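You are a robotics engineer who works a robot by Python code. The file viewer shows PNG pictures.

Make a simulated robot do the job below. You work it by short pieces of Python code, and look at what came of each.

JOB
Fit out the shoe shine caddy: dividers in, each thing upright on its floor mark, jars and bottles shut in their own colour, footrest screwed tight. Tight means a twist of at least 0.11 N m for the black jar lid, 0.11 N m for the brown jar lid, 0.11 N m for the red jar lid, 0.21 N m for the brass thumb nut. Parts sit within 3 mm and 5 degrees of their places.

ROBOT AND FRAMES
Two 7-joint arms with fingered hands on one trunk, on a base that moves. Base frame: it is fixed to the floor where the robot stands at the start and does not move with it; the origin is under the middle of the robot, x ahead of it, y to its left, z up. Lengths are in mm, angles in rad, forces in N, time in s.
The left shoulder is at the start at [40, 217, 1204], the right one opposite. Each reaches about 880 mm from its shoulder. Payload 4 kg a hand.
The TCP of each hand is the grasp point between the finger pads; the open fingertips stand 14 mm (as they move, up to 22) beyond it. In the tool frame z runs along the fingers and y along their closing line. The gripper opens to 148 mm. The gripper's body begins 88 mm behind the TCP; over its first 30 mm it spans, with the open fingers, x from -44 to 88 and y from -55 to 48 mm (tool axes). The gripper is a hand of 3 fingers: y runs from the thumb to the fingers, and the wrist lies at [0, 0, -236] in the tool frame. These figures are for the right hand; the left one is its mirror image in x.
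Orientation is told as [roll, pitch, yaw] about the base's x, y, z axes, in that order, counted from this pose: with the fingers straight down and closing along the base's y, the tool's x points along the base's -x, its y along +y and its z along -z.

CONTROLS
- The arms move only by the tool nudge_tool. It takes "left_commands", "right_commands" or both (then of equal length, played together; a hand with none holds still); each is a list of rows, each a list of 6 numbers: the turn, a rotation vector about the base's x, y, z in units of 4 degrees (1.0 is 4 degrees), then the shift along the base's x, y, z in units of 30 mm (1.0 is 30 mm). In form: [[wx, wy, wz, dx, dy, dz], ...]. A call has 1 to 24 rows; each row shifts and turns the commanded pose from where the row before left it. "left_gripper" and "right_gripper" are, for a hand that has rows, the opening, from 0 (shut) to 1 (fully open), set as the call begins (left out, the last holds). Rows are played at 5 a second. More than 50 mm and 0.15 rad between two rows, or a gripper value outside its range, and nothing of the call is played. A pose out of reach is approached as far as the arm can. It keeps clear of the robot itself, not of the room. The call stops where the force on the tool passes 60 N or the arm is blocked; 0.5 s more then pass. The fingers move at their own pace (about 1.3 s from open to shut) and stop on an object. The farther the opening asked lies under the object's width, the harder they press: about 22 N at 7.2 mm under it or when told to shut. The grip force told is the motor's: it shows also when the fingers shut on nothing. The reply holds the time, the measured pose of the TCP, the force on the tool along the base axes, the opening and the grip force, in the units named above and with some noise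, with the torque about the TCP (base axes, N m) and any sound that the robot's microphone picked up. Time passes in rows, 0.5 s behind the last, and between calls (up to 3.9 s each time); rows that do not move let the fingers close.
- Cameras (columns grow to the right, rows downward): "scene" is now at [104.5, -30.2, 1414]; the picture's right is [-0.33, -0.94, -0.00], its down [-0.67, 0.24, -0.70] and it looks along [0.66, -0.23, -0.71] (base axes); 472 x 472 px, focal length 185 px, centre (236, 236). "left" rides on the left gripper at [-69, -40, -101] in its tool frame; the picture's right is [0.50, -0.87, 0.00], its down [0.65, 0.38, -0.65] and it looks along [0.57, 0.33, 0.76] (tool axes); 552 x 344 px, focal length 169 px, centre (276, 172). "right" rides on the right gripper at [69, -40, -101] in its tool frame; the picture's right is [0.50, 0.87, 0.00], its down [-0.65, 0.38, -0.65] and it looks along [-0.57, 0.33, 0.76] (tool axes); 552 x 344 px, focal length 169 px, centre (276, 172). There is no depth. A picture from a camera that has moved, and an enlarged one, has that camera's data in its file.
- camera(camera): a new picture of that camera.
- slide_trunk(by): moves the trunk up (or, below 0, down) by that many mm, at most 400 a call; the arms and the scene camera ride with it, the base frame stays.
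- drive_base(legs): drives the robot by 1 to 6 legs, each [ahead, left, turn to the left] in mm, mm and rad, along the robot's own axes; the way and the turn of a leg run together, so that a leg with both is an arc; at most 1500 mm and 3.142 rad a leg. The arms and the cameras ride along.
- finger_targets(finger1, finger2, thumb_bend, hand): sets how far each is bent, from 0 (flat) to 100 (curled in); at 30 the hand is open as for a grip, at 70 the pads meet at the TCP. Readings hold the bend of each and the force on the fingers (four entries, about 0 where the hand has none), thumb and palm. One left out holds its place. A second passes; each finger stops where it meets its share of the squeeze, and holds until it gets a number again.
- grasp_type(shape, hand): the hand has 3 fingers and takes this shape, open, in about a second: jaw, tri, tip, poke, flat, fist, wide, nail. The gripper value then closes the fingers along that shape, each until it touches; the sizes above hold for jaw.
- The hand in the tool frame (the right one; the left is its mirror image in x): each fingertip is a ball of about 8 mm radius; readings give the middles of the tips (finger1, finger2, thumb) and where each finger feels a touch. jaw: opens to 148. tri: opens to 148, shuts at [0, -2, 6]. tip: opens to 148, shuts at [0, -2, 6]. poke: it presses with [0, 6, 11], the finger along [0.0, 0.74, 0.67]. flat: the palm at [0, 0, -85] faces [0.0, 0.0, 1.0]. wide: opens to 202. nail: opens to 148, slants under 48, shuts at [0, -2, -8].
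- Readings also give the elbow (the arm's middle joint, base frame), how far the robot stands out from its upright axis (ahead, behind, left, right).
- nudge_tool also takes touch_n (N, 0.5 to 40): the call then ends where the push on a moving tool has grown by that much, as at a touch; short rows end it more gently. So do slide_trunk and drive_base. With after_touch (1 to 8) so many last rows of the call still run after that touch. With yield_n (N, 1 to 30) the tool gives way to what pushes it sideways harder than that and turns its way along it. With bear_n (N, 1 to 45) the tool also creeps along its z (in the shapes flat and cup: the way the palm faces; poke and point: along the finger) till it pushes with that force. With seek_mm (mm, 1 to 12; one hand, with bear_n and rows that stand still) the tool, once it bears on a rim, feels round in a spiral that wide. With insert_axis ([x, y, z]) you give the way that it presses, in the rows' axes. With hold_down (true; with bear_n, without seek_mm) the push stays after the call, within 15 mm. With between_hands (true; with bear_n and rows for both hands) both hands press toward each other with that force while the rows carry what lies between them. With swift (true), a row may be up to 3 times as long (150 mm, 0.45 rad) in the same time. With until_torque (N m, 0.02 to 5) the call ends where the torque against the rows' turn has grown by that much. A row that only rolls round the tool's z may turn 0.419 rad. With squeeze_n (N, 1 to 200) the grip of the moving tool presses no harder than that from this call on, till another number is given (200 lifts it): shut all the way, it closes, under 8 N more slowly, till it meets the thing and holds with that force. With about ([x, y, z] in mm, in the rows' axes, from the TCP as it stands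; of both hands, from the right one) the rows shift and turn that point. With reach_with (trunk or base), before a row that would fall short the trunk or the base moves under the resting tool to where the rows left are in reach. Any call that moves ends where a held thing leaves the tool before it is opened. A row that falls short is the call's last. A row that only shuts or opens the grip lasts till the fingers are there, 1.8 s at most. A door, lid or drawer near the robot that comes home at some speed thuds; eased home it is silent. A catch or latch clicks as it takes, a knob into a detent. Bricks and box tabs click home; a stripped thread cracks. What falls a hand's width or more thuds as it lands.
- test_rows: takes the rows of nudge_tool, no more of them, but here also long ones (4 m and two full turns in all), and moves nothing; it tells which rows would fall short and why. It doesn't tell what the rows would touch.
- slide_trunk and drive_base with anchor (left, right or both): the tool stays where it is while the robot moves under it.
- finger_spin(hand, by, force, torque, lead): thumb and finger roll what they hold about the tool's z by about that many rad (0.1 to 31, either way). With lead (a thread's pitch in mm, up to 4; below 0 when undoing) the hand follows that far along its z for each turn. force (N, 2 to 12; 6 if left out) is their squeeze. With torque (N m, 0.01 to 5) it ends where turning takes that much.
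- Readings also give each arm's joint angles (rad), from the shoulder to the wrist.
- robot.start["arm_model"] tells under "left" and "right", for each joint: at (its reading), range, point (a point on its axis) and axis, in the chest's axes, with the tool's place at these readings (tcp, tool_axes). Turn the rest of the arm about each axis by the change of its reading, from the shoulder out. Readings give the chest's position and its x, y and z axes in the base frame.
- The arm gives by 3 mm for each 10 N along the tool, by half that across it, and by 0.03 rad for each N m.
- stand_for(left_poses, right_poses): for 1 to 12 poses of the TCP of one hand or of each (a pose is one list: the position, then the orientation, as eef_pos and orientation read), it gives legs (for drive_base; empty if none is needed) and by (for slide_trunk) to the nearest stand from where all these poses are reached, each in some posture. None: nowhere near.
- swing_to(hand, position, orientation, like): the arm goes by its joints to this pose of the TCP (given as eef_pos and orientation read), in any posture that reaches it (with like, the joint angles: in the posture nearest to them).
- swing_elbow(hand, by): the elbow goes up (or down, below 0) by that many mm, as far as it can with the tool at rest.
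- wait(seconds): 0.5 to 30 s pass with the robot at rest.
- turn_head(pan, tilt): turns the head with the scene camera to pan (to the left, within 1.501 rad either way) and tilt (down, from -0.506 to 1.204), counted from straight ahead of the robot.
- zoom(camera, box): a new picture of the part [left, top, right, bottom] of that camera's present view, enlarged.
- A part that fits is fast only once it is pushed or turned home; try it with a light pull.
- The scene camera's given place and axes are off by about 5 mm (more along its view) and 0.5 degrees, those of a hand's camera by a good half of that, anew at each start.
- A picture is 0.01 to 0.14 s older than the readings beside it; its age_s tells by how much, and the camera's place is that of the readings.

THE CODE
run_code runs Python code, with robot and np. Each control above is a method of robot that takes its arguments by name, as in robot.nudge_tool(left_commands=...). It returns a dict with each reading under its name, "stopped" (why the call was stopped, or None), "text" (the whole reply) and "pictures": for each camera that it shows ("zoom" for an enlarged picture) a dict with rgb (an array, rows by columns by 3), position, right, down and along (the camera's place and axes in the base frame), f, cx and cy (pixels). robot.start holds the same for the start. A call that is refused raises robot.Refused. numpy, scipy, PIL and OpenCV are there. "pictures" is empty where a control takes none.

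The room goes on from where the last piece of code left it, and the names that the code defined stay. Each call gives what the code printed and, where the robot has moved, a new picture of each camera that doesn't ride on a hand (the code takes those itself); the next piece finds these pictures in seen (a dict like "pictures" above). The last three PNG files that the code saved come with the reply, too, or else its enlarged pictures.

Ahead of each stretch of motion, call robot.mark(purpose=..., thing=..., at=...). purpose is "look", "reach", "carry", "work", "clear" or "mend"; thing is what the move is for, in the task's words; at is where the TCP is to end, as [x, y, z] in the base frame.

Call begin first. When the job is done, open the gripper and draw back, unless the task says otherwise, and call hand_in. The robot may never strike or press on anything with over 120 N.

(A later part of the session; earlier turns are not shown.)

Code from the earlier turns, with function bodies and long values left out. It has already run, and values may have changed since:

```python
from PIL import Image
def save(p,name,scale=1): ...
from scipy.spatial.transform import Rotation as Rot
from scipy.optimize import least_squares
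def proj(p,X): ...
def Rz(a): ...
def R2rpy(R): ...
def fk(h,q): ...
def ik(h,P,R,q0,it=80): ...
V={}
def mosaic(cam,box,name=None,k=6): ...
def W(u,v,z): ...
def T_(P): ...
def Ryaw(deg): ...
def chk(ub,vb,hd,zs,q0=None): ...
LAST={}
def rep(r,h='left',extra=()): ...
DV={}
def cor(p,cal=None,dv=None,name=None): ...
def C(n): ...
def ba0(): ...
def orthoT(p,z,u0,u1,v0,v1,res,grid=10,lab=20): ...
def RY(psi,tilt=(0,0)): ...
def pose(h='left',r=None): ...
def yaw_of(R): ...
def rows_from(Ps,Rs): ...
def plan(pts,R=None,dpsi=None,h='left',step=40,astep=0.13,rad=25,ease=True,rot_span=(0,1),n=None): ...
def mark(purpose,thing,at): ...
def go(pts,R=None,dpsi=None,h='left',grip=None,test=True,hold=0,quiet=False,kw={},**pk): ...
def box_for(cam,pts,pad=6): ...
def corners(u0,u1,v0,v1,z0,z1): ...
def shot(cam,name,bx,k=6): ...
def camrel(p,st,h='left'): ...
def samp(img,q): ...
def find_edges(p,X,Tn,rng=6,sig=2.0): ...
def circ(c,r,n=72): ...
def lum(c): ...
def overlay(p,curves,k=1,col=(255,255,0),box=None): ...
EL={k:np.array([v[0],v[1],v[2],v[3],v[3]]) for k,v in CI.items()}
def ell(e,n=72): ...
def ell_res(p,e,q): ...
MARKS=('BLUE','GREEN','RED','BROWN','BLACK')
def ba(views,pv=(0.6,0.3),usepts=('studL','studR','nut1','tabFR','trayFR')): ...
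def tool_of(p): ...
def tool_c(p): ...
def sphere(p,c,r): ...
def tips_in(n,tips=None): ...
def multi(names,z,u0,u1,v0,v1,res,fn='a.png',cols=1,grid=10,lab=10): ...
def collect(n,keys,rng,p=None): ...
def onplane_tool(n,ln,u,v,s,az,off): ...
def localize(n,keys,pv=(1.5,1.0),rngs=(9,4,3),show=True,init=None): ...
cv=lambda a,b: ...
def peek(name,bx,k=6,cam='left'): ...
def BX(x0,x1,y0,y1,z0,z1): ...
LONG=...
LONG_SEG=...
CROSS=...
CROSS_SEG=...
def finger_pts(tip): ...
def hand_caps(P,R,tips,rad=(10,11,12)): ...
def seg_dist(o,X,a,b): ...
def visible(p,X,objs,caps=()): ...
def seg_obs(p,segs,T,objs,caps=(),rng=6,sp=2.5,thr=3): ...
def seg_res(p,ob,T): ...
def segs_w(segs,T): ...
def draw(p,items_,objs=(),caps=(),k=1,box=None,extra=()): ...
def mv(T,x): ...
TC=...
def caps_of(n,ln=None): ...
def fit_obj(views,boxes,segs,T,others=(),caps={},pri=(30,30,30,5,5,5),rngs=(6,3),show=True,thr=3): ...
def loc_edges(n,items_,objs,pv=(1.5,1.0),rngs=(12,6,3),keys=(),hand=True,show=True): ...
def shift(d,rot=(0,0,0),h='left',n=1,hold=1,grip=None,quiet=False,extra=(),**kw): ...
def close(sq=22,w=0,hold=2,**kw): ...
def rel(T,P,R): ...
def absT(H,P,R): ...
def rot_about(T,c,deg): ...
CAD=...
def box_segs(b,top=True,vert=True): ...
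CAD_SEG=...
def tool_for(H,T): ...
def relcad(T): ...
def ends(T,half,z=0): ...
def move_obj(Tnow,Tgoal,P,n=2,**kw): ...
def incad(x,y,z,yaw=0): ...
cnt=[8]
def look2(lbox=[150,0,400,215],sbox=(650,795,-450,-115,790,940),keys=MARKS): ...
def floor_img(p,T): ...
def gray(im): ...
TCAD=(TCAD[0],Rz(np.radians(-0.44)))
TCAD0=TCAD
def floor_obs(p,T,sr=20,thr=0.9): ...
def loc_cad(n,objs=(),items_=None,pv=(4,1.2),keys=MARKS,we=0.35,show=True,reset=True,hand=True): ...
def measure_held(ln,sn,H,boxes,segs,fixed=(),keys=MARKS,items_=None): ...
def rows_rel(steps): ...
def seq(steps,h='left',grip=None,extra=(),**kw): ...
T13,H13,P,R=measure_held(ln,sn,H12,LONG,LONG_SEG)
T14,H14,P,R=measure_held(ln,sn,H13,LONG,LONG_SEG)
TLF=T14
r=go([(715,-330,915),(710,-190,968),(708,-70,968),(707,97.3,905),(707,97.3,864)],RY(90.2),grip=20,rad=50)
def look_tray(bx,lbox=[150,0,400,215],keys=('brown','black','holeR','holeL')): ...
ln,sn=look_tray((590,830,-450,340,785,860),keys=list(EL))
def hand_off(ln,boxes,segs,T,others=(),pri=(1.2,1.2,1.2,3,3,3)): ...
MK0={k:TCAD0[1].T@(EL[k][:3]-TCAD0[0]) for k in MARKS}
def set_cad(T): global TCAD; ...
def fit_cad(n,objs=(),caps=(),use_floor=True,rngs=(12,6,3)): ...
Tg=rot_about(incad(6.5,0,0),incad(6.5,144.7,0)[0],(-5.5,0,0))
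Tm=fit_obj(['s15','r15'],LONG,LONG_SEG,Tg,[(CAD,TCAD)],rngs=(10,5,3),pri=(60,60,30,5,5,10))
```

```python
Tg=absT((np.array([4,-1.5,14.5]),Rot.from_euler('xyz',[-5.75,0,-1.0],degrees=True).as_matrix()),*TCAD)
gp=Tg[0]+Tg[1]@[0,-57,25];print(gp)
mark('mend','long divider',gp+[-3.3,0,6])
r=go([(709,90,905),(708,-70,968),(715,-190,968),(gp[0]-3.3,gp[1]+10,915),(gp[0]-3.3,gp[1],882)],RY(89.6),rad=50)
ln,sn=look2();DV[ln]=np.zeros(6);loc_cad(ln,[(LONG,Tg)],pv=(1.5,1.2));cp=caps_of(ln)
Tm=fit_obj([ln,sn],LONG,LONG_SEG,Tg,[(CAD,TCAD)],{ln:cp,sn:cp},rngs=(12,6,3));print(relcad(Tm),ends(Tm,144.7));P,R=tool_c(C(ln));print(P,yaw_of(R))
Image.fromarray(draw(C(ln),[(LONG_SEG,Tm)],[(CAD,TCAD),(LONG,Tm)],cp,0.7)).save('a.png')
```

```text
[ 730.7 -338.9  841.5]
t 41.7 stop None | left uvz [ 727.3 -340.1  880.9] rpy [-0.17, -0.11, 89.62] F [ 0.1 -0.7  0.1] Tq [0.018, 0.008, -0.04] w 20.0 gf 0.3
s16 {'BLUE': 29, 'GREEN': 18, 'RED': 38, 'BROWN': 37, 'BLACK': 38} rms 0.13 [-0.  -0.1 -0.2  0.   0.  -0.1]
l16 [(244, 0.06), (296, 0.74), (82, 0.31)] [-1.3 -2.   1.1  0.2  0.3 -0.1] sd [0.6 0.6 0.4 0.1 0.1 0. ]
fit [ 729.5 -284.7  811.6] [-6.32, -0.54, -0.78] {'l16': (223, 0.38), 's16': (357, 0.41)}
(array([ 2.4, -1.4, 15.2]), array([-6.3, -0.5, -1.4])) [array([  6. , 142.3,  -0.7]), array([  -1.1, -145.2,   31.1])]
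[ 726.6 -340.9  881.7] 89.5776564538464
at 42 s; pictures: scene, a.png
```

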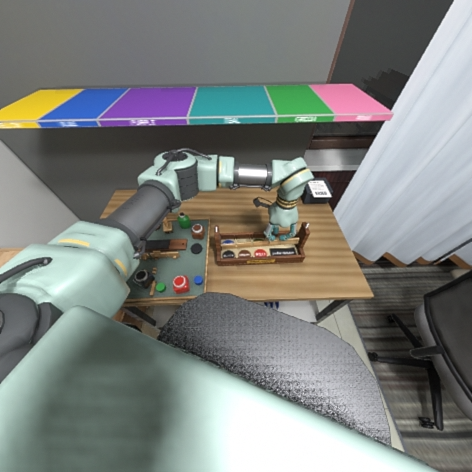

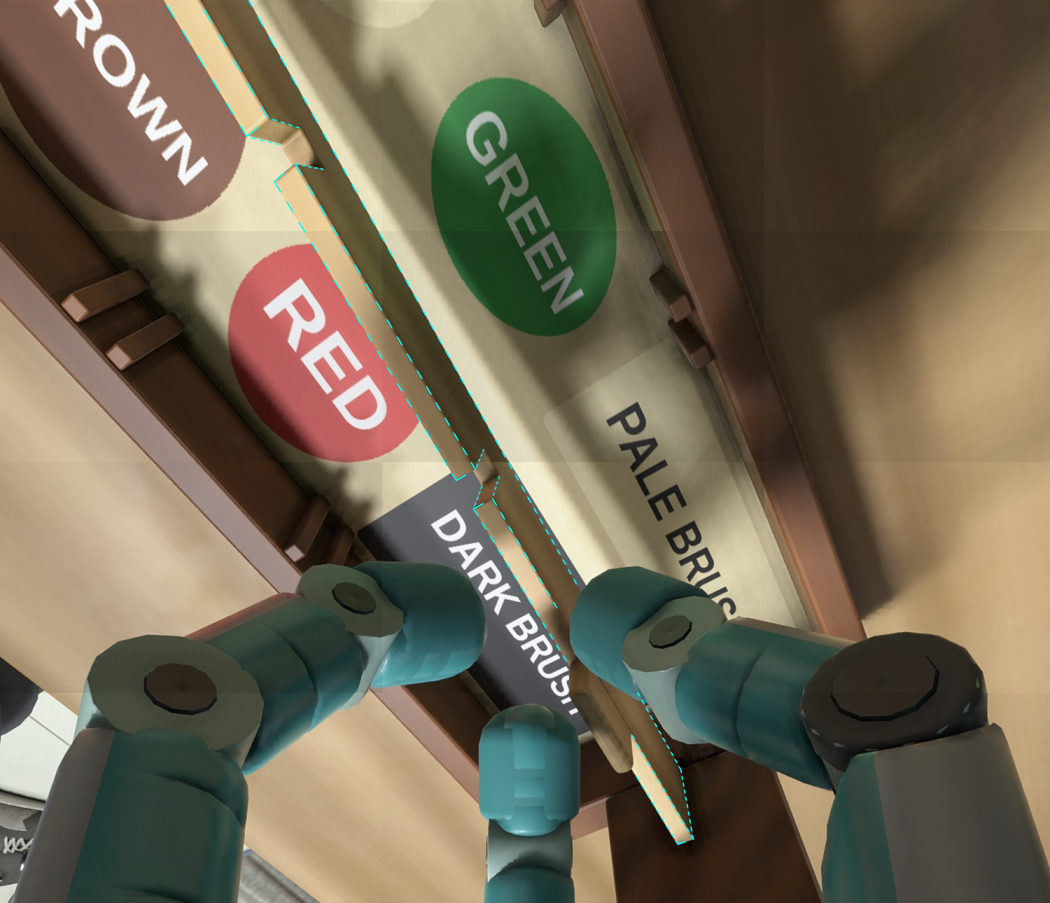

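```python
gp=Tm[0]+Tm[1]@[0,-57,24.5];tg=gp+[-3.1,0,6];print(tg)
r=shift(tg-P,(0,0,89.25-yaw_of(R)),n=3,hold=0,touch_n=3)
cnt[0]+=1;ln='l%d'%cnt[0];m=mosaic('left',[150,0,400,215],ln);m['state']=dict(LAST);loc_cad(ln,[(LONG,Tm)],pv=(1.5,1.2));P,R=tool_c(C(ln));print(P,yaw_of(R),R.T@(gp-P))
save(m,'a.png',0.45)
```

```text
[ 725.4 -338.6  848.3]
t 43.7 stop None | left uvz [ 725.4 -337.   849.3] rpy [-0.17, -0.11, 89.1] F [-0.3 -0.7 -0.1] Tq [0.014, 0.017, 0.0] w 20.0 gf 0.1
l17 [(158, 0.1), (248, 0.7), (76, 0.41)] [-1.  -2.   0.5  0.   0.2  0. ] sd [0.7 0.6 0.4 0.1 0.1 0. ]
[ 725.2 -337.5  849.3] 89.07377463938177 [ 1.2 -3.3  7.1]
at 44 s; pictures: scene, a.png
```

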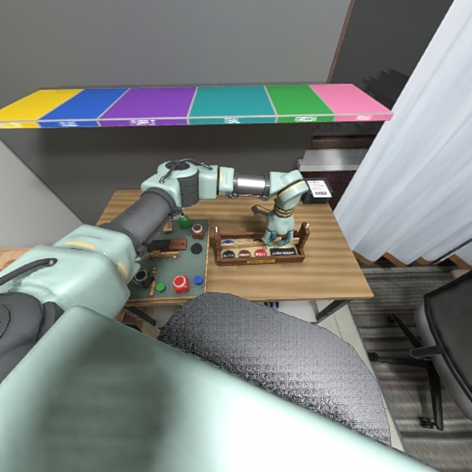

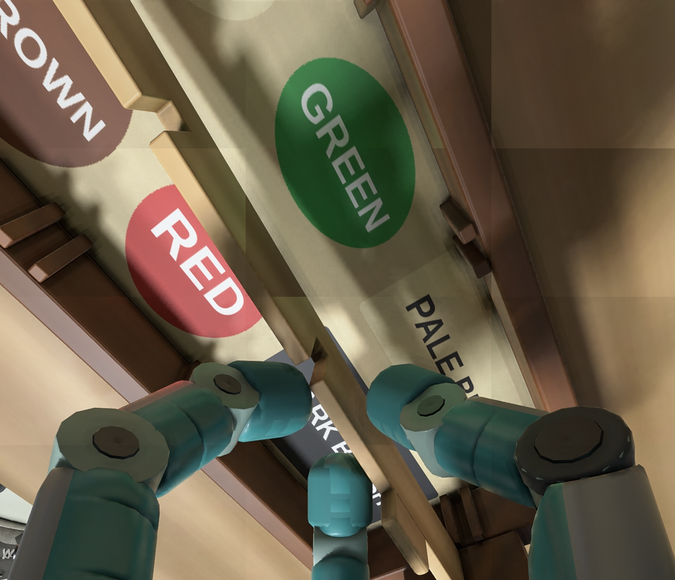

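```python
r=shift((0.2,0,-1.6),hold=0)
r=close(15,hold=1)
ln,sn=look2();loc_cad(ln,[(LONG,Tm)],pv=(1.5,1.2));cp=caps_of(ln);P,R=tool_c(C(ln))
Tm=fit_obj([ln,sn],LONG,LONG_SEG,Tm,[(CAD,TCAD)],{ln:cp,sn:cp},rngs=(12,6,3));print(relcad(Tm),ends(Tm,144.7),P);Hm=rel(Tm,P,R)
Image.fromarray(draw(C(ln),[(LONG_SEG,Tm)],[(CAD,TCAD),(LONG,Tm)],cp,0.5)).save('a.png')
```

```text
t 44.6 stop None | left uvz [ 725.9 -335.5  847. ] rpy [-0.17, -0.11, 89.1] F [ 0.1  0.4 -0.3] Tq [0.038, 0.038, -0.01] w 20.0 gf 0.0
t 46.6 stop None | left uvz [ 725.5 -336.6  846.5] rpy [-0.06, -0.11, 89.1] F [-0.7  0.4 -1. ] Tq [0.059, 0.014, -0.02] w 6.1 gf 15.1
    left_fingertips [[-5.1, 3.7, 5.2], [7.1, 5.5, 4.2], [-0.1, -11.1, 5.1]]
    left_finger forces [14.3, 0.0, 0.0, 0.0, 12.6, 0.0]
    left_bend [71.0, 71.0, 67.0]
s18 {'BLUE': 29, 'RED': 38, 'BROWN': 37, 'BLACK': 38} rms 0.13 [-0.  -0.1 -0.1  0.   0.  -0.2]
l18 [(148, 0.13), (229, 0.63), (66, 0.43)] [-0.6 -1.   0.1 -0.4  0.2  0.9] sd [0.8 0.6 0.4 0.1 0.1 0. ]
fit [ 729.4 -284.7  811.7] [-6.33, 0.55, -0.82] {'l18': (177, 0.3), 's18': (285, 0.45)}
(array([ 2.3, -1.5, 15.2]), array([-6.3,  0.6, -1.4])) [array([  5.7, 142.3,  -0.7]), array([  -1.1, -145.3,   31.2])] [ 725.1 -337.3  846.1]
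at 47 s; pictures: scene, a.png
```

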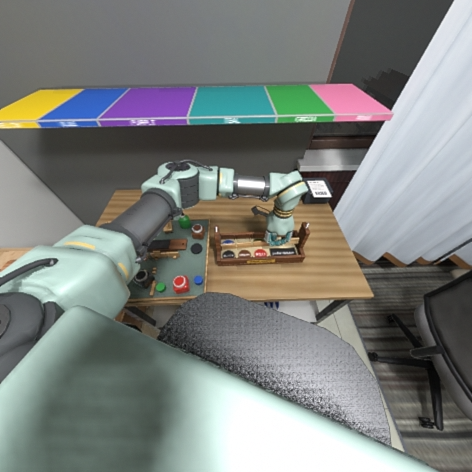

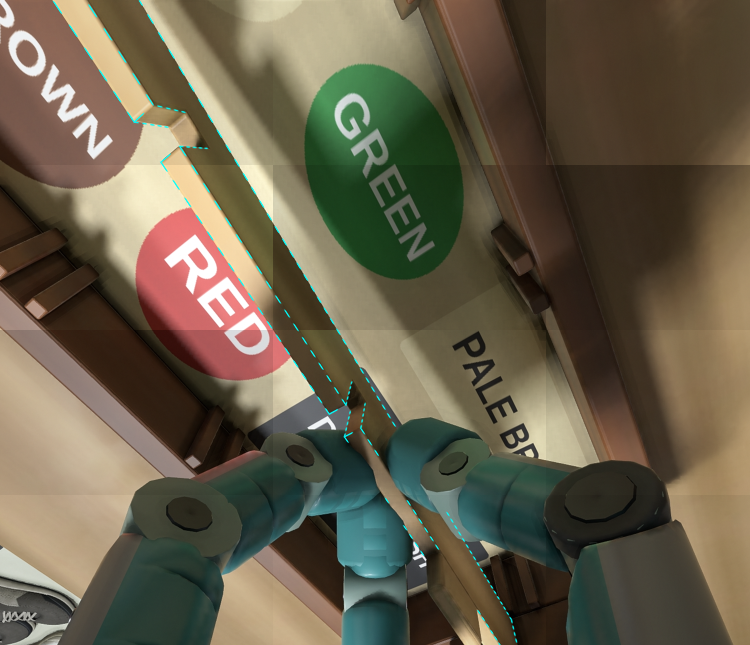

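```python
r=seq([(0,0,1.2),(2.7,0,0,0,0,0.72),(2.7,0,0,0,0,0.72)],touch_n=4)
def remeasure(H,boxes,segs,fixed=(),**k):
    ln,sn=look2(**k);P,R=tool_c(C(ln));T=absT(H,P,R);loc_cad(ln,[(boxes,T)]+list(fixed),pv=(1.5,1.2));cp=caps_of(ln);P,R=tool_c(C(ln))
    T=fit_obj([ln,sn],boxes,segs,absT(H,P,R),[(CAD,TCAD)]+list(fixed),{ln:cp,sn:cp},rngs=(12,6,3),show=False)
    print('tool',P,'in caddy',relcad(T)[0],np.round(relcad(T)[1],2).tolist())
    a=draw(C(ln),[(segs,T)],[(CAD,TCAD),(boxes,T)]+list(fixed),cp,0.4);b=draw(C(sn),[(segs,T)],[(CAD,TCAD),(boxes,T)]+list(fixed),cp,a.shape[0]/V[sn]['rgb'].shape[0])
    h=min(a.shape[0],b.shape[0]);Image.fromarray(np.hstack([a[:h],b[:h]])).save('a.png')
    return T,rel(T,P,R),P,R
Tm,Hm,P,R=remeasure(Hm,LONG,LONG_SEG);print(ends(Tm,144.7))
```

```text
t 47.8 stop None | left uvz [ 732.4 -337.1  849.4] rpy [0.0, -0.11, 90.54] F [-1.3  2.  -0.3] Tq [0.007, 0.035, 0.01] w 6.0 gf 15.2
s19 {'BLUE': 25, 'RED': 38, 'BROWN': 36, 'BLACK': 38} rms 0.14 [-0.  -0.1 -0.2  0.   0.  -0. ]
l19 [(132, 0.12), (231, 0.9), (68, 0.43)] [-3.1 -1.4  2.3 -1.   0.5  0.8] sd [0.8 0.8 0.5 0.1 0.1 0.1]
tool [ 731.4 -337.4  849. ] in caddy [ 6.2 -1.6 17.9] [-6.87, 2.44, -0.09]
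[array([  5.7, 142.1,   0.6]), array([   6.7, -145.3,   35.2])]
at 48 s; pictures: scene, a.png
```

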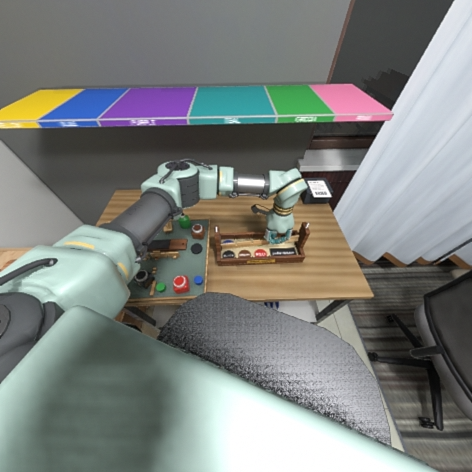

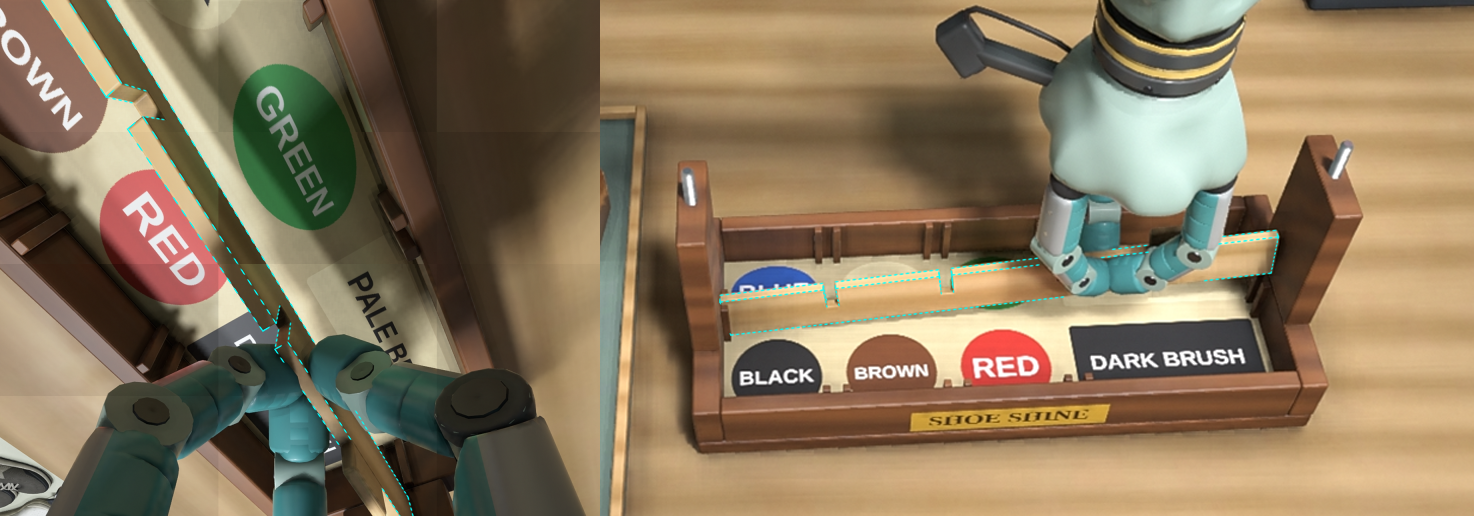

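```python
r=move_obj(Tm,incad(6.3,0,-1.0),P,n=6,hold=0,touch_n=5)
Tm,Hm,P,R=remeasure(Hm,LONG,LONG_SEG);print(ends(Tm,144.7))
```

```text
move [ -1.3  -2.2 -25.6] [6.89, -2.38, -0.06]
t 49.0 stop stopped in row 4 (left hand): the force on the tool changed by as much as was asked; the commanded pose now lies on the row's line, as far along as the tool got | left uvz [ 731.  -335.8  844.8] rpy [-0.57, -1.49, 90.54] F [-0.4  3.   2.7] Tq [0.041, 0.006, 0.02] w 6.1 gf 15.2
s20 {'BLUE': 27, 'RED': 38, 'BROWN': 36, 'BLACK': 38} rms 0.11 [-0.1  0.  -0.2  0.1  0.1 -0.1]
l20 [(126, 0.09), (222, 0.86), (72, 0.4)] [ 1.4 -1.1  0.   0.3 -0.7  0.1] sd [0.7 0.7 0.4 0.1 0.1 0. ]
tool [ 731.4 -337.9  844.2] in caddy [ 6.7 -1.4 14.3] [-5.97, 1.51, 0.06]
[array([  6.1, 142.5,  -0.8]), array([   7.2, -145.3,   29.3])]
at 49 s; pictures: scene, a.png
```

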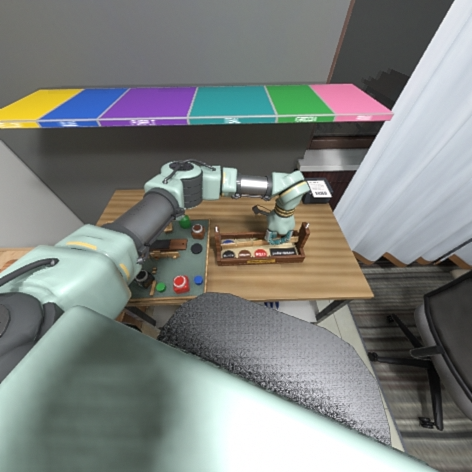

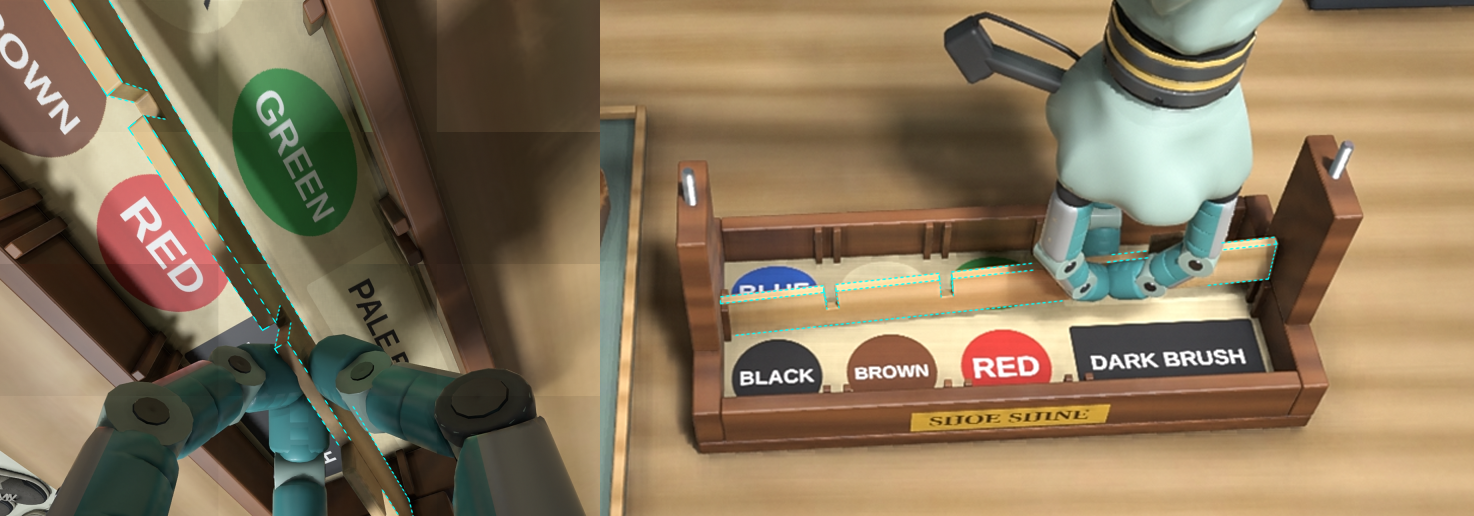

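```python
Tg=incad(6.3,0.3,-1.0);dR=Tg[1]@Tm[1].T;d=Tg[0]+dR@(P-Tm[0])-P;rv=np.degrees(Rot.from_matrix(dR).as_rotvec());print(d,rv)
n=6;first=np.array([-0.7,0.8,0.4])
r=seq([tuple(first)]+[tuple(np.r_[(d-first*[1,0.3,1])/n,rv/n])]*n,touch_n=6)
Tm,Hm,P,R=remeasure(Hm,LONG,LONG_SEG);print(ends(Tm,144.7))
```

```text
[ -1.3  -1.5 -21.1] [ 6.  -1.4 -0.1]
t 50.4 stop stopped in row 4 (left hand): the force on the tool changed by as much as was asked; the commanded pose now lies on the row's line, as far along as the tool got | left uvz [ 730.7 -338.   842.9] rpy [-1.03, -2.75, 90.54] F [-0.1  0.1 -0.9] Tq [0.013, -0.005, 0.0] w 6.0 gf 15.0
s21 {'BLUE': 19, 'RED': 38, 'BROWN': 36, 'BLACK': 37} rms 0.15 [-0.   0.1 -0.   0.1 -0.   0.1]
l21 [(140, 0.1), (210, 0.74), (79, 0.39)] [ 0.2 -2.3 -1.1  0.7 -0.5  1.3] sd [0.6 0.7 0.4 0.1 0.1 0. ]
tool [ 731.2 -338.6  842.1] in caddy [ 6.4 -0.7 15. ] [-2.79, 2.05, 0.03]
[array([  6.1, 143.9,   8. ]), array([   6.8, -145.2,   22. ])]
at 50 s; pictures: scene, a.png
```

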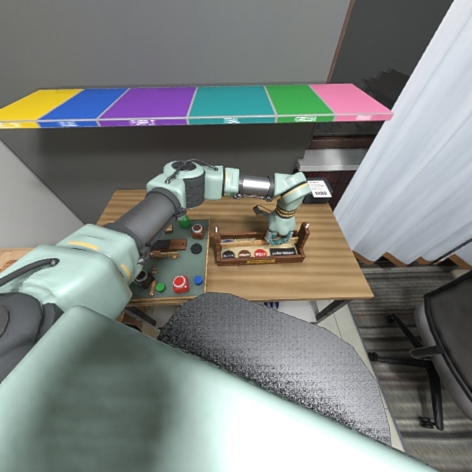

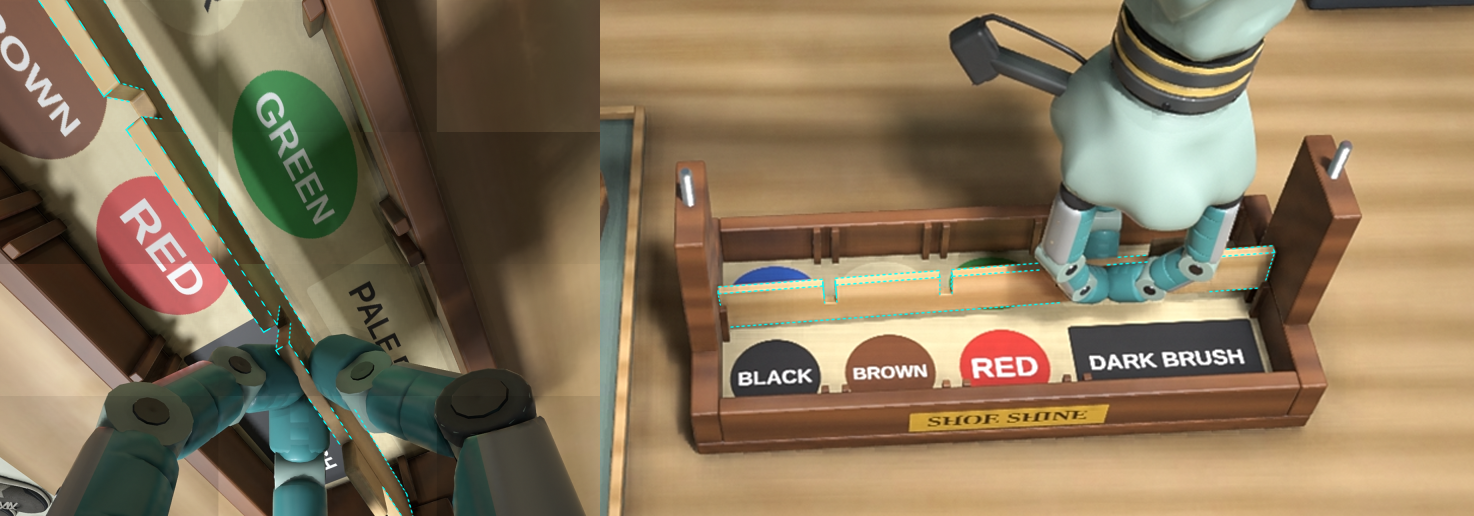

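```python
r=seq([(0,-0.4,-3,1.4,-0.5,0),(0,-0.4,-3,1.4,-0.5,0),(0,0,-5),(0,0,-4),(0,0,-2.5),(0,0,-2)],touch_n=5)
Tm,Hm,P,R=remeasure(Hm,LONG,LONG_SEG);print(ends(Tm,144.7))
```

```text
t 52.1 stop None | left uvz [ 730.8 -337.3  824.3] rpy [-1.95, -6.19, 90.65] F [-1.5 -1.5 -0.2] Tq [-0.039, 0.016, 0.0] w 5.9 gf 15.0
s22 {'BLUE': 29, 'GREEN': 29, 'RED': 37, 'BROWN': 36, 'BLACK': 38} rms 0.11 [-0.1 -0.2 -0.2 -0.   0.   0.1]
l22 [(110, 0.12), (157, 0.78), (77, 0.4)] [-2.2 -0.9  2.1 -0.7  0.   0.7] sd [0.7 0.7 0.4 0.1 0.1 0. ]
tool [ 730.8 -338.4  824.8] in caddy [6.9 0.8 0.2] [-0.16, -0.06, -0.02]
[array([  7. , 145.5,  -0.3]), array([   6.9, -143.9,    0.6])]
at 52 s; pictures: scene, a.png
```

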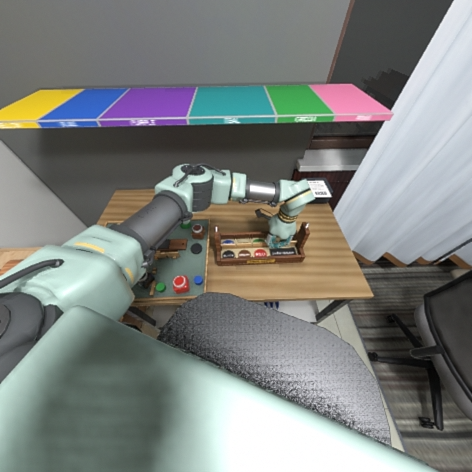

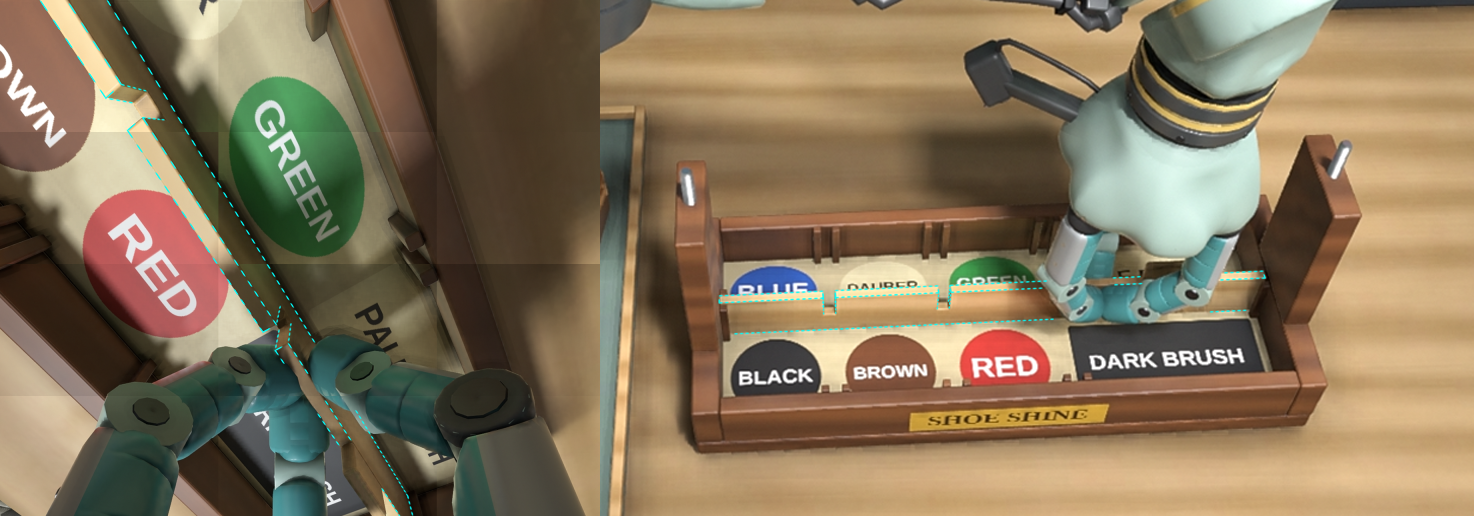

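```python
r=seq([(-0.4,-0.8,-0.3),(0,0,-1.2)],touch_n=4)
mark('clear','long divider',(730,-338,870))
r=shift((0,0,0),hold=1,grip=20,squeeze_n=22,extra=('left_fingertips','left_finger forces'))
Tm,Hm,P,R=remeasure(Hm,LONG,LONG_SEG);print(ends(Tm,144.7))
```

```text
t 52.9 stop None | left uvz [ 730.9 -337.9  823.5] rpy [-2.01, -6.25, 90.54] F [-0.6 -0.2  3.8] Tq [0.011, 0.026, -0.01] w 5.9 gf 14.7
t 55.9 stop None | left uvz [ 730.5 -337.7  823. ] rpy [-1.78, -6.25, 90.71] F [-0.2  0.5  0.9] Tq [0.017, -0.014, -0.01] w 19.9 gf 0.1
    left_fingertips [[-16.2, 8.5, 6.1], [15.2, 8.5, 6.5], [-0.4, -17.1, 5.9]]
    left_finger forces [0.0, 0.0, 0.1, 0.0, 0.0, 0.0]
s23 {'BLUE': 29, 'GREEN': 26, 'RED': 38, 'BROWN': 36, 'BLACK': 37} rms 0.12 [-0.  -0.1 -0.1  0.  -0.   0. ]
l23 [(126, 0.12), (156, 0.76), (64, 0.43)] [-2.5 -0.3 -0.3  0.5  0.1  0.7] sd [0.7 0.6 0.4 0.1 0.1 0. ]
tool [ 730.4 -338.6  823.4] in caddy [ 6.9  0.8 -0.2] [-0.05, -0.09, -0.03]
[array([  6.9, 145.5,  -0.3]), array([   6.8, -143.9,   -0.1])]
at 56 s; pictures: scene, a.png
```

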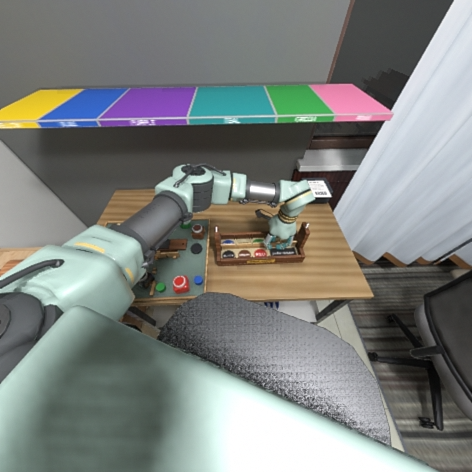

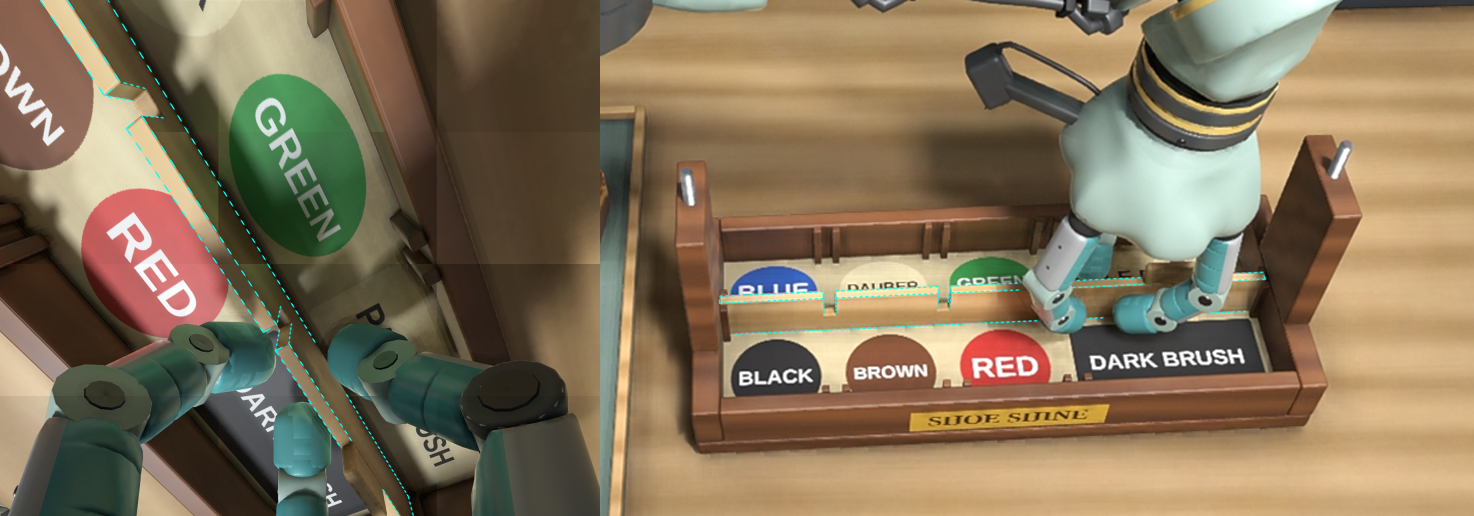

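```python
TLF=Tm
r=seq([(0,0,12),(0,0,24)])
mark('reach','cross divider',(707,97.3,829.5))
r=go([(724,-320,905),(712,-190,968),(708,-70,968),(707,97.3,905),(707,97.3,856)],RY(90.2),rad=50)
ln,sn=look_tray((590,830,-450,340,785,860))
fit_cad(sn,[(LONG,TLF)]);TLF=fit_obj([sn],LONG,LONG_SEG,incad(6.7,0.5,0),[(CAD,TCAD)],pri=(.1,10,10,2,2,.05));print(relcad(TLF))
TC[0]=fit_obj([sn],CROSS,CROSS_SEG,TC[0],(),{sn:caps_of(ln)},pri=(.1,10,30,2,5,.05))
P,R=hand_off(ln,CROSS,CROSS_SEG,TC[0])
Image.fromarray(draw(C(sn),[(CROSS_SEG,T) for T in TC]+[(LONG_SEG,TLF)],[(CROSS,T) for T in TC]+[(CAD,TCAD),(LONG,TLF)],caps_of(ln),1)).save('b.png')
```

```text
t 56.8 stop None | left uvz [ 728.9 -339.   857.7] rpy [-2.06, -6.19, 90.65] F [-0.4 -0.6 -1.2] Tq [-0.051, -0.033, 0.0] w 19.9 gf 0.0
t 61.1 stop None | left uvz [705.4  97.6 856.4] rpy [-0.11, -0.23, 90.31] F [-0.8  0.1  0. ] Tq [-0.016, 0.037, -0.02] w 19.9 gf 0.1
s24 {'brown': 60, 'black': 59, 'holeR': 24, 'holeL': 24} rms 0.26 [-0.  -0.2  0.   0.1  0.   0.2]
caddy [ 727.1 -283.3  796.4] 0.59 184 0.23
fit [ 734.  -282.5  796.4] [-0.01, -0.97, 0.53] {'s24': (375, 0.3)}
(array([ 6.9,  0.7, -0. ]), array([-0. , -1. , -0.1]))
fit [710.5  73.2 787. ] [-0.0, -0.39, 0.22] {'s24': (137, 0.31)}
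l24 n 102 {} med 0.4 [-0.3 -0.2  0.8 -0.5 -1.1 -0.9]
tool [706.4  99.  856.8] 90.25
at 61 s; pictures: scene, b.png
```

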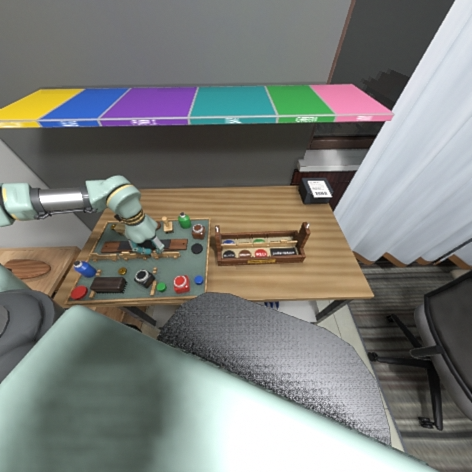

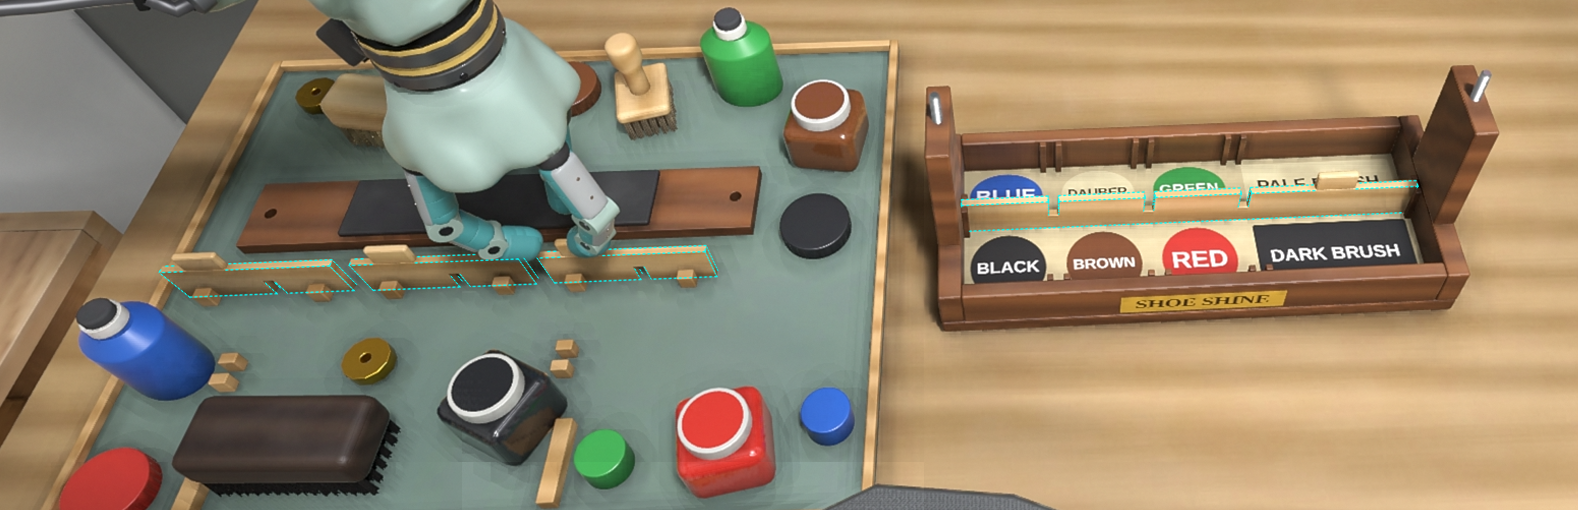

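```python
def grab_cross(i,P,R):
    T=TC[i];tg=T[0]+T[1]@[-3.4,24.3,42.2];yw=np.degrees(np.arctan2(T[1][1,0],T[1][0,0]))
    r=shift(tg-P,(0,0,90+yw-yaw_of(R)),n=2,hold=0,touch_n=3)
    if r['stopped']: return None
    r=close(22,hold=1)
    cnt[0]+=1;ln='l%d'%cnt[0];m=mosaic('left',[180,40,345,215],ln);m['state']=dict(LAST);P,R=tool_c(C(ln))
    Tn=fit_obj([ln],CROSS,CROSS_SEG,T,(),{ln:caps_of(ln)},pri=(10,20,10,2,2,1),rngs=(20,10,4))
    Image.fromarray(draw(C(ln),[(CROSS_SEG,Tn)],[(CROSS,Tn)],caps_of(ln),0.6)).save('a.png')
    H=rel(Tn,P,R);print(H[0]);return H
H=grab_cross(0,P,R)
```

```text
t 62.8 stop None | left uvz [708.6  96.4 830. ] rpy [-0.11, -0.23, 90.31] F [-0.2  0.8 -0.1] Tq [0.03, -0.02, 0.02] w 19.9 gf 0.1
t 64.3 stop None | left uvz [708.5  96.5 829.9] rpy [-0.11, -0.23, 90.31] F [-0.2 -0.5 -0.4] Tq [-0.014, -0.017, 0.0] w 4.8 gf 22.5
    left_fingertips [[-5.0, 5.1, 3.4], [3.6, 4.1, 4.4], [0.3, -9.4, 4.4]]
    left_finger forces [0.0, 0.0, 0.1, 0.1, 21.7, 0.0]
    left_bend [71.0, 71.0, 68.0]
fit [709.6  74.7 786.9] [0.55, 1.42, 0.39] {'l25': (97, 0.35)}
[23.3 -2.4 41.2]
at 64 s; pictures: scene, a.png
```

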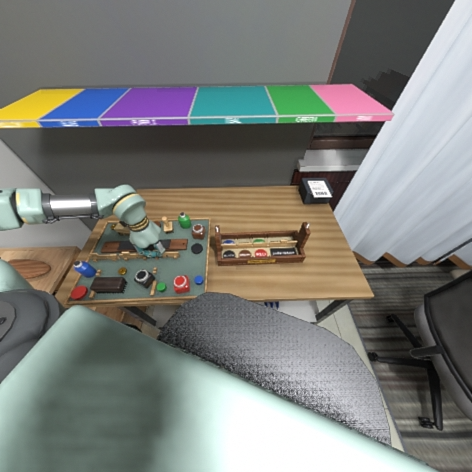

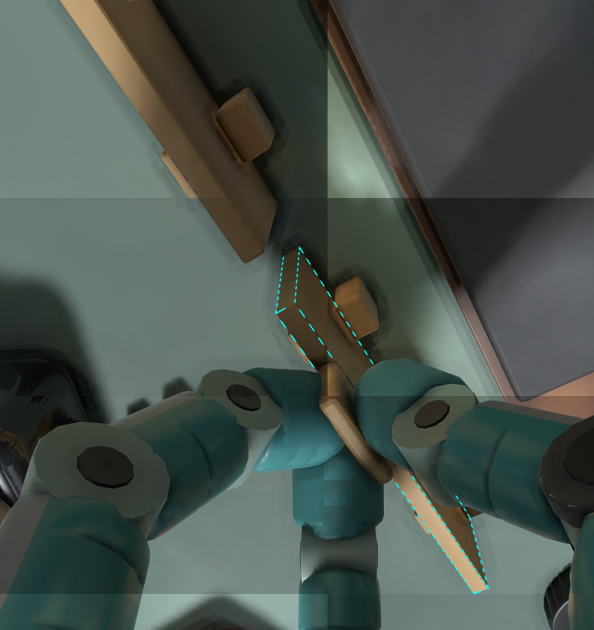

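```python
YG=[-35.35,25.65,86.65];FIX=[(LONG,TLF)]
def carry_cross(H,yg,dy=0.35):
    Tg=incad(0,yg+dy,38,90);Pg,Rg=tool_for(H,Tg);P,R=pose()
    mark('carry','cross divider',Pg-[0,0,38])
    r=seq([(0,0,8),(0,0,16)],touch_n=None) if False else None
    pts=[P+[0,0,60],(700,max(P[1]-120,-20),998),(700,-165 if yg<50 else -150,998),Pg+[0,0,75 if yg<50 else 110],Pg]
    r=go(pts,Rg,dpsi=90,rad=45,rot_span=(0.13,0.85),step=36)
    return r
r=carry_cross(H,YG[0])
Tx,H,P,R=remeasure(H,CROSS,CROSS_SEG,FIX);print(ends(Tx,51.7),H[0],LAST['left_joint angles'])
```

```text
t 69.5 stop None | left uvz [ 703.5 -322.6  876.4] rpy [-1.26, 0.57, -179.51] F [ 0.2 -0.4  0.6] Tq [-0.013, 0.005, -0.01] w 4.7 gf 21.7
s26 {'BLUE': 30, 'RED': 36, 'BROWN': 35, 'BLACK': 37} rms 0.1 [ 0.  -0.1 -0.2 -0.  -0.   0.1]
l26 [(222, 0.08), (308, 0.79), (82, 0.19)] [-1.  -1.4 -0.6 -0.6  0.1  2.4] sd [0.6 0.4 0.2 0.1 0.1 0. ]
tool [ 704.1 -324.2  875.4] in caddy [ -0.2 -37.5  38.4] [-0.18, 0.68, 89.69]
[array([-51.9, -37.3,  38.2]), array([ 51.5, -37.8,  38.6])] [22.9 -2.4 40.8] [1.314, 0.29, -1.468, 1.574, -2.478, 1.979, 2.587]
at 69 s; pictures: scene, a.png
```

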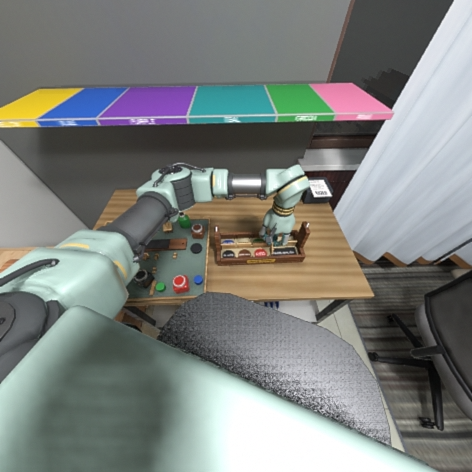

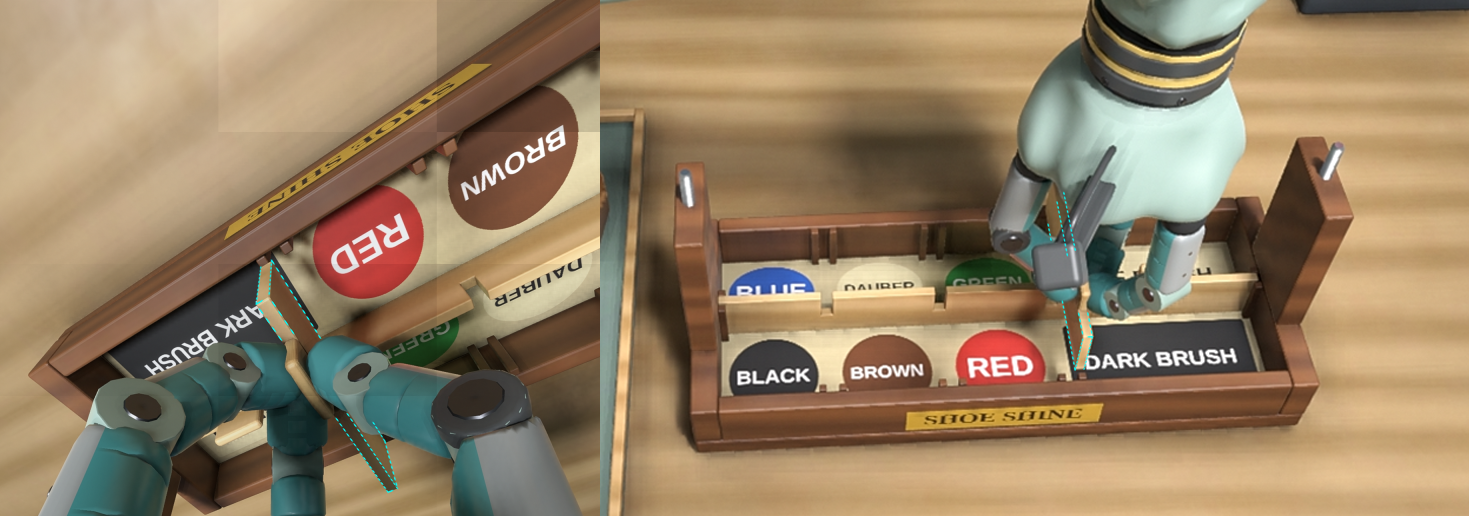

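```python
r=move_obj(Tx,incad(0.2,YG[0]+0.3,32.5,90),P,n=1,hold=0)
Tx,H,P,R=remeasure(H,CROSS,CROSS_SEG,FIX);print(ends(Tx,51.7),H[0])
```

```text
move [ 0.5  1.9 -5.9] [0.68, 0.19, 0.31]
t 70.2 stop None | left uvz [ 705.7 -320.6  869.8] rpy [-2.29, 0.11, -179.45] F [-1.4 -0.1  0.2] Tq [0.024, 0.021, 0.0] w 4.7 gf 21.9
s27 {'BLUE': 29, 'RED': 30, 'BROWN': 35, 'BLACK': 37} rms 0.09 [ 0.  -0.1 -0.1 -0.  -0.   0.1]
l27 [(192, 0.09), (307, 0.81), (75, 0.2)] [-4.3 -1.1 -0.  -0.7  0.6 -0.4] sd [0.6 0.4 0.2 0.1 0.1 0. ]
tool [ 705.  -320.5  869.6] in caddy [  0.7 -33.2  32.3] [0.16, -0.32, 89.74]
[array([-51. , -33. ,  32.5]), array([ 52.4, -33.4,  32.2])] [23.1 -2.4 40.9]
at 70 s; pictures: scene, a.png
```

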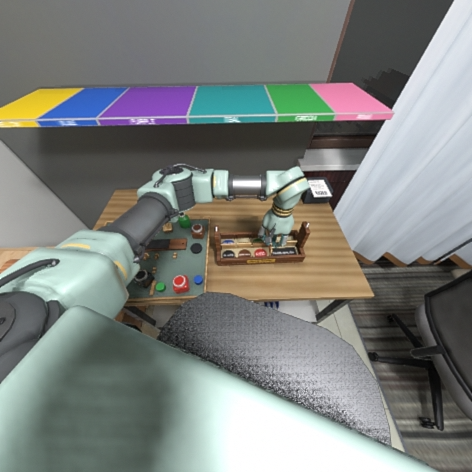

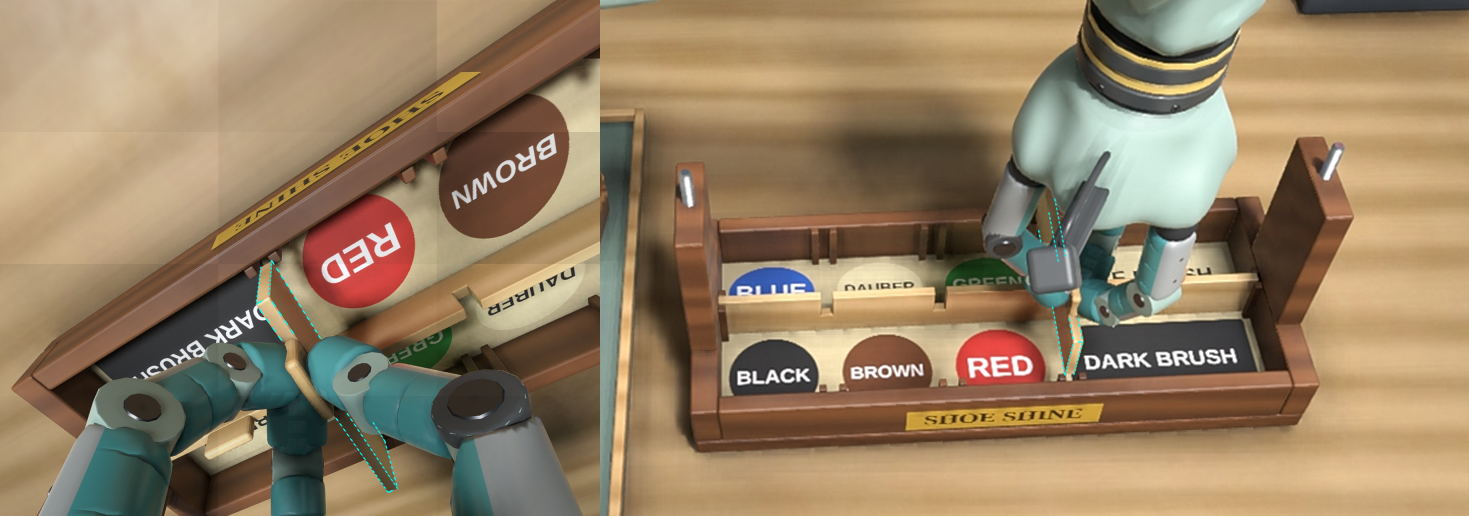

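```python
r=shift((-0.3,-1.2,-0.5),hold=1)
Tx,H,P,R=remeasure(H,CROSS,CROSS_SEG,FIX);print(ends(Tx,51.7),H[0])
```

```text
t 70.7 stop None | left uvz [ 704.5 -321.7  868.3] rpy [-2.41, 0.17, -179.51] F [-0.3  1.4  0.3] Tq [0.005, 0.013, 0.01] w 4.7 gf 22.2
s28 {'BLUE': 30, 'RED': 30, 'BROWN': 35, 'BLACK': 37} rms 0.09 [ 0.  -0.2 -0.2 -0.1 -0.   0.2]
l28 [(186, 0.09), (297, 0.79), (78, 0.19)] [-1.  -1.6  1.   0.1 -0.8  0.1] sd [0.6 0.4 0.2 0.1 0.1 0. ]
tool [ 704.7 -321.1  869.1] in caddy [  0.4 -33.8  31.7] [0.17, -0.49, 89.78]
[array([-51.3, -33.6,  31.9]), array([ 52.1, -33.9,  31.5])] [23.2 -2.3 41.1]
at 71 s; pictures: scene, a.png
```

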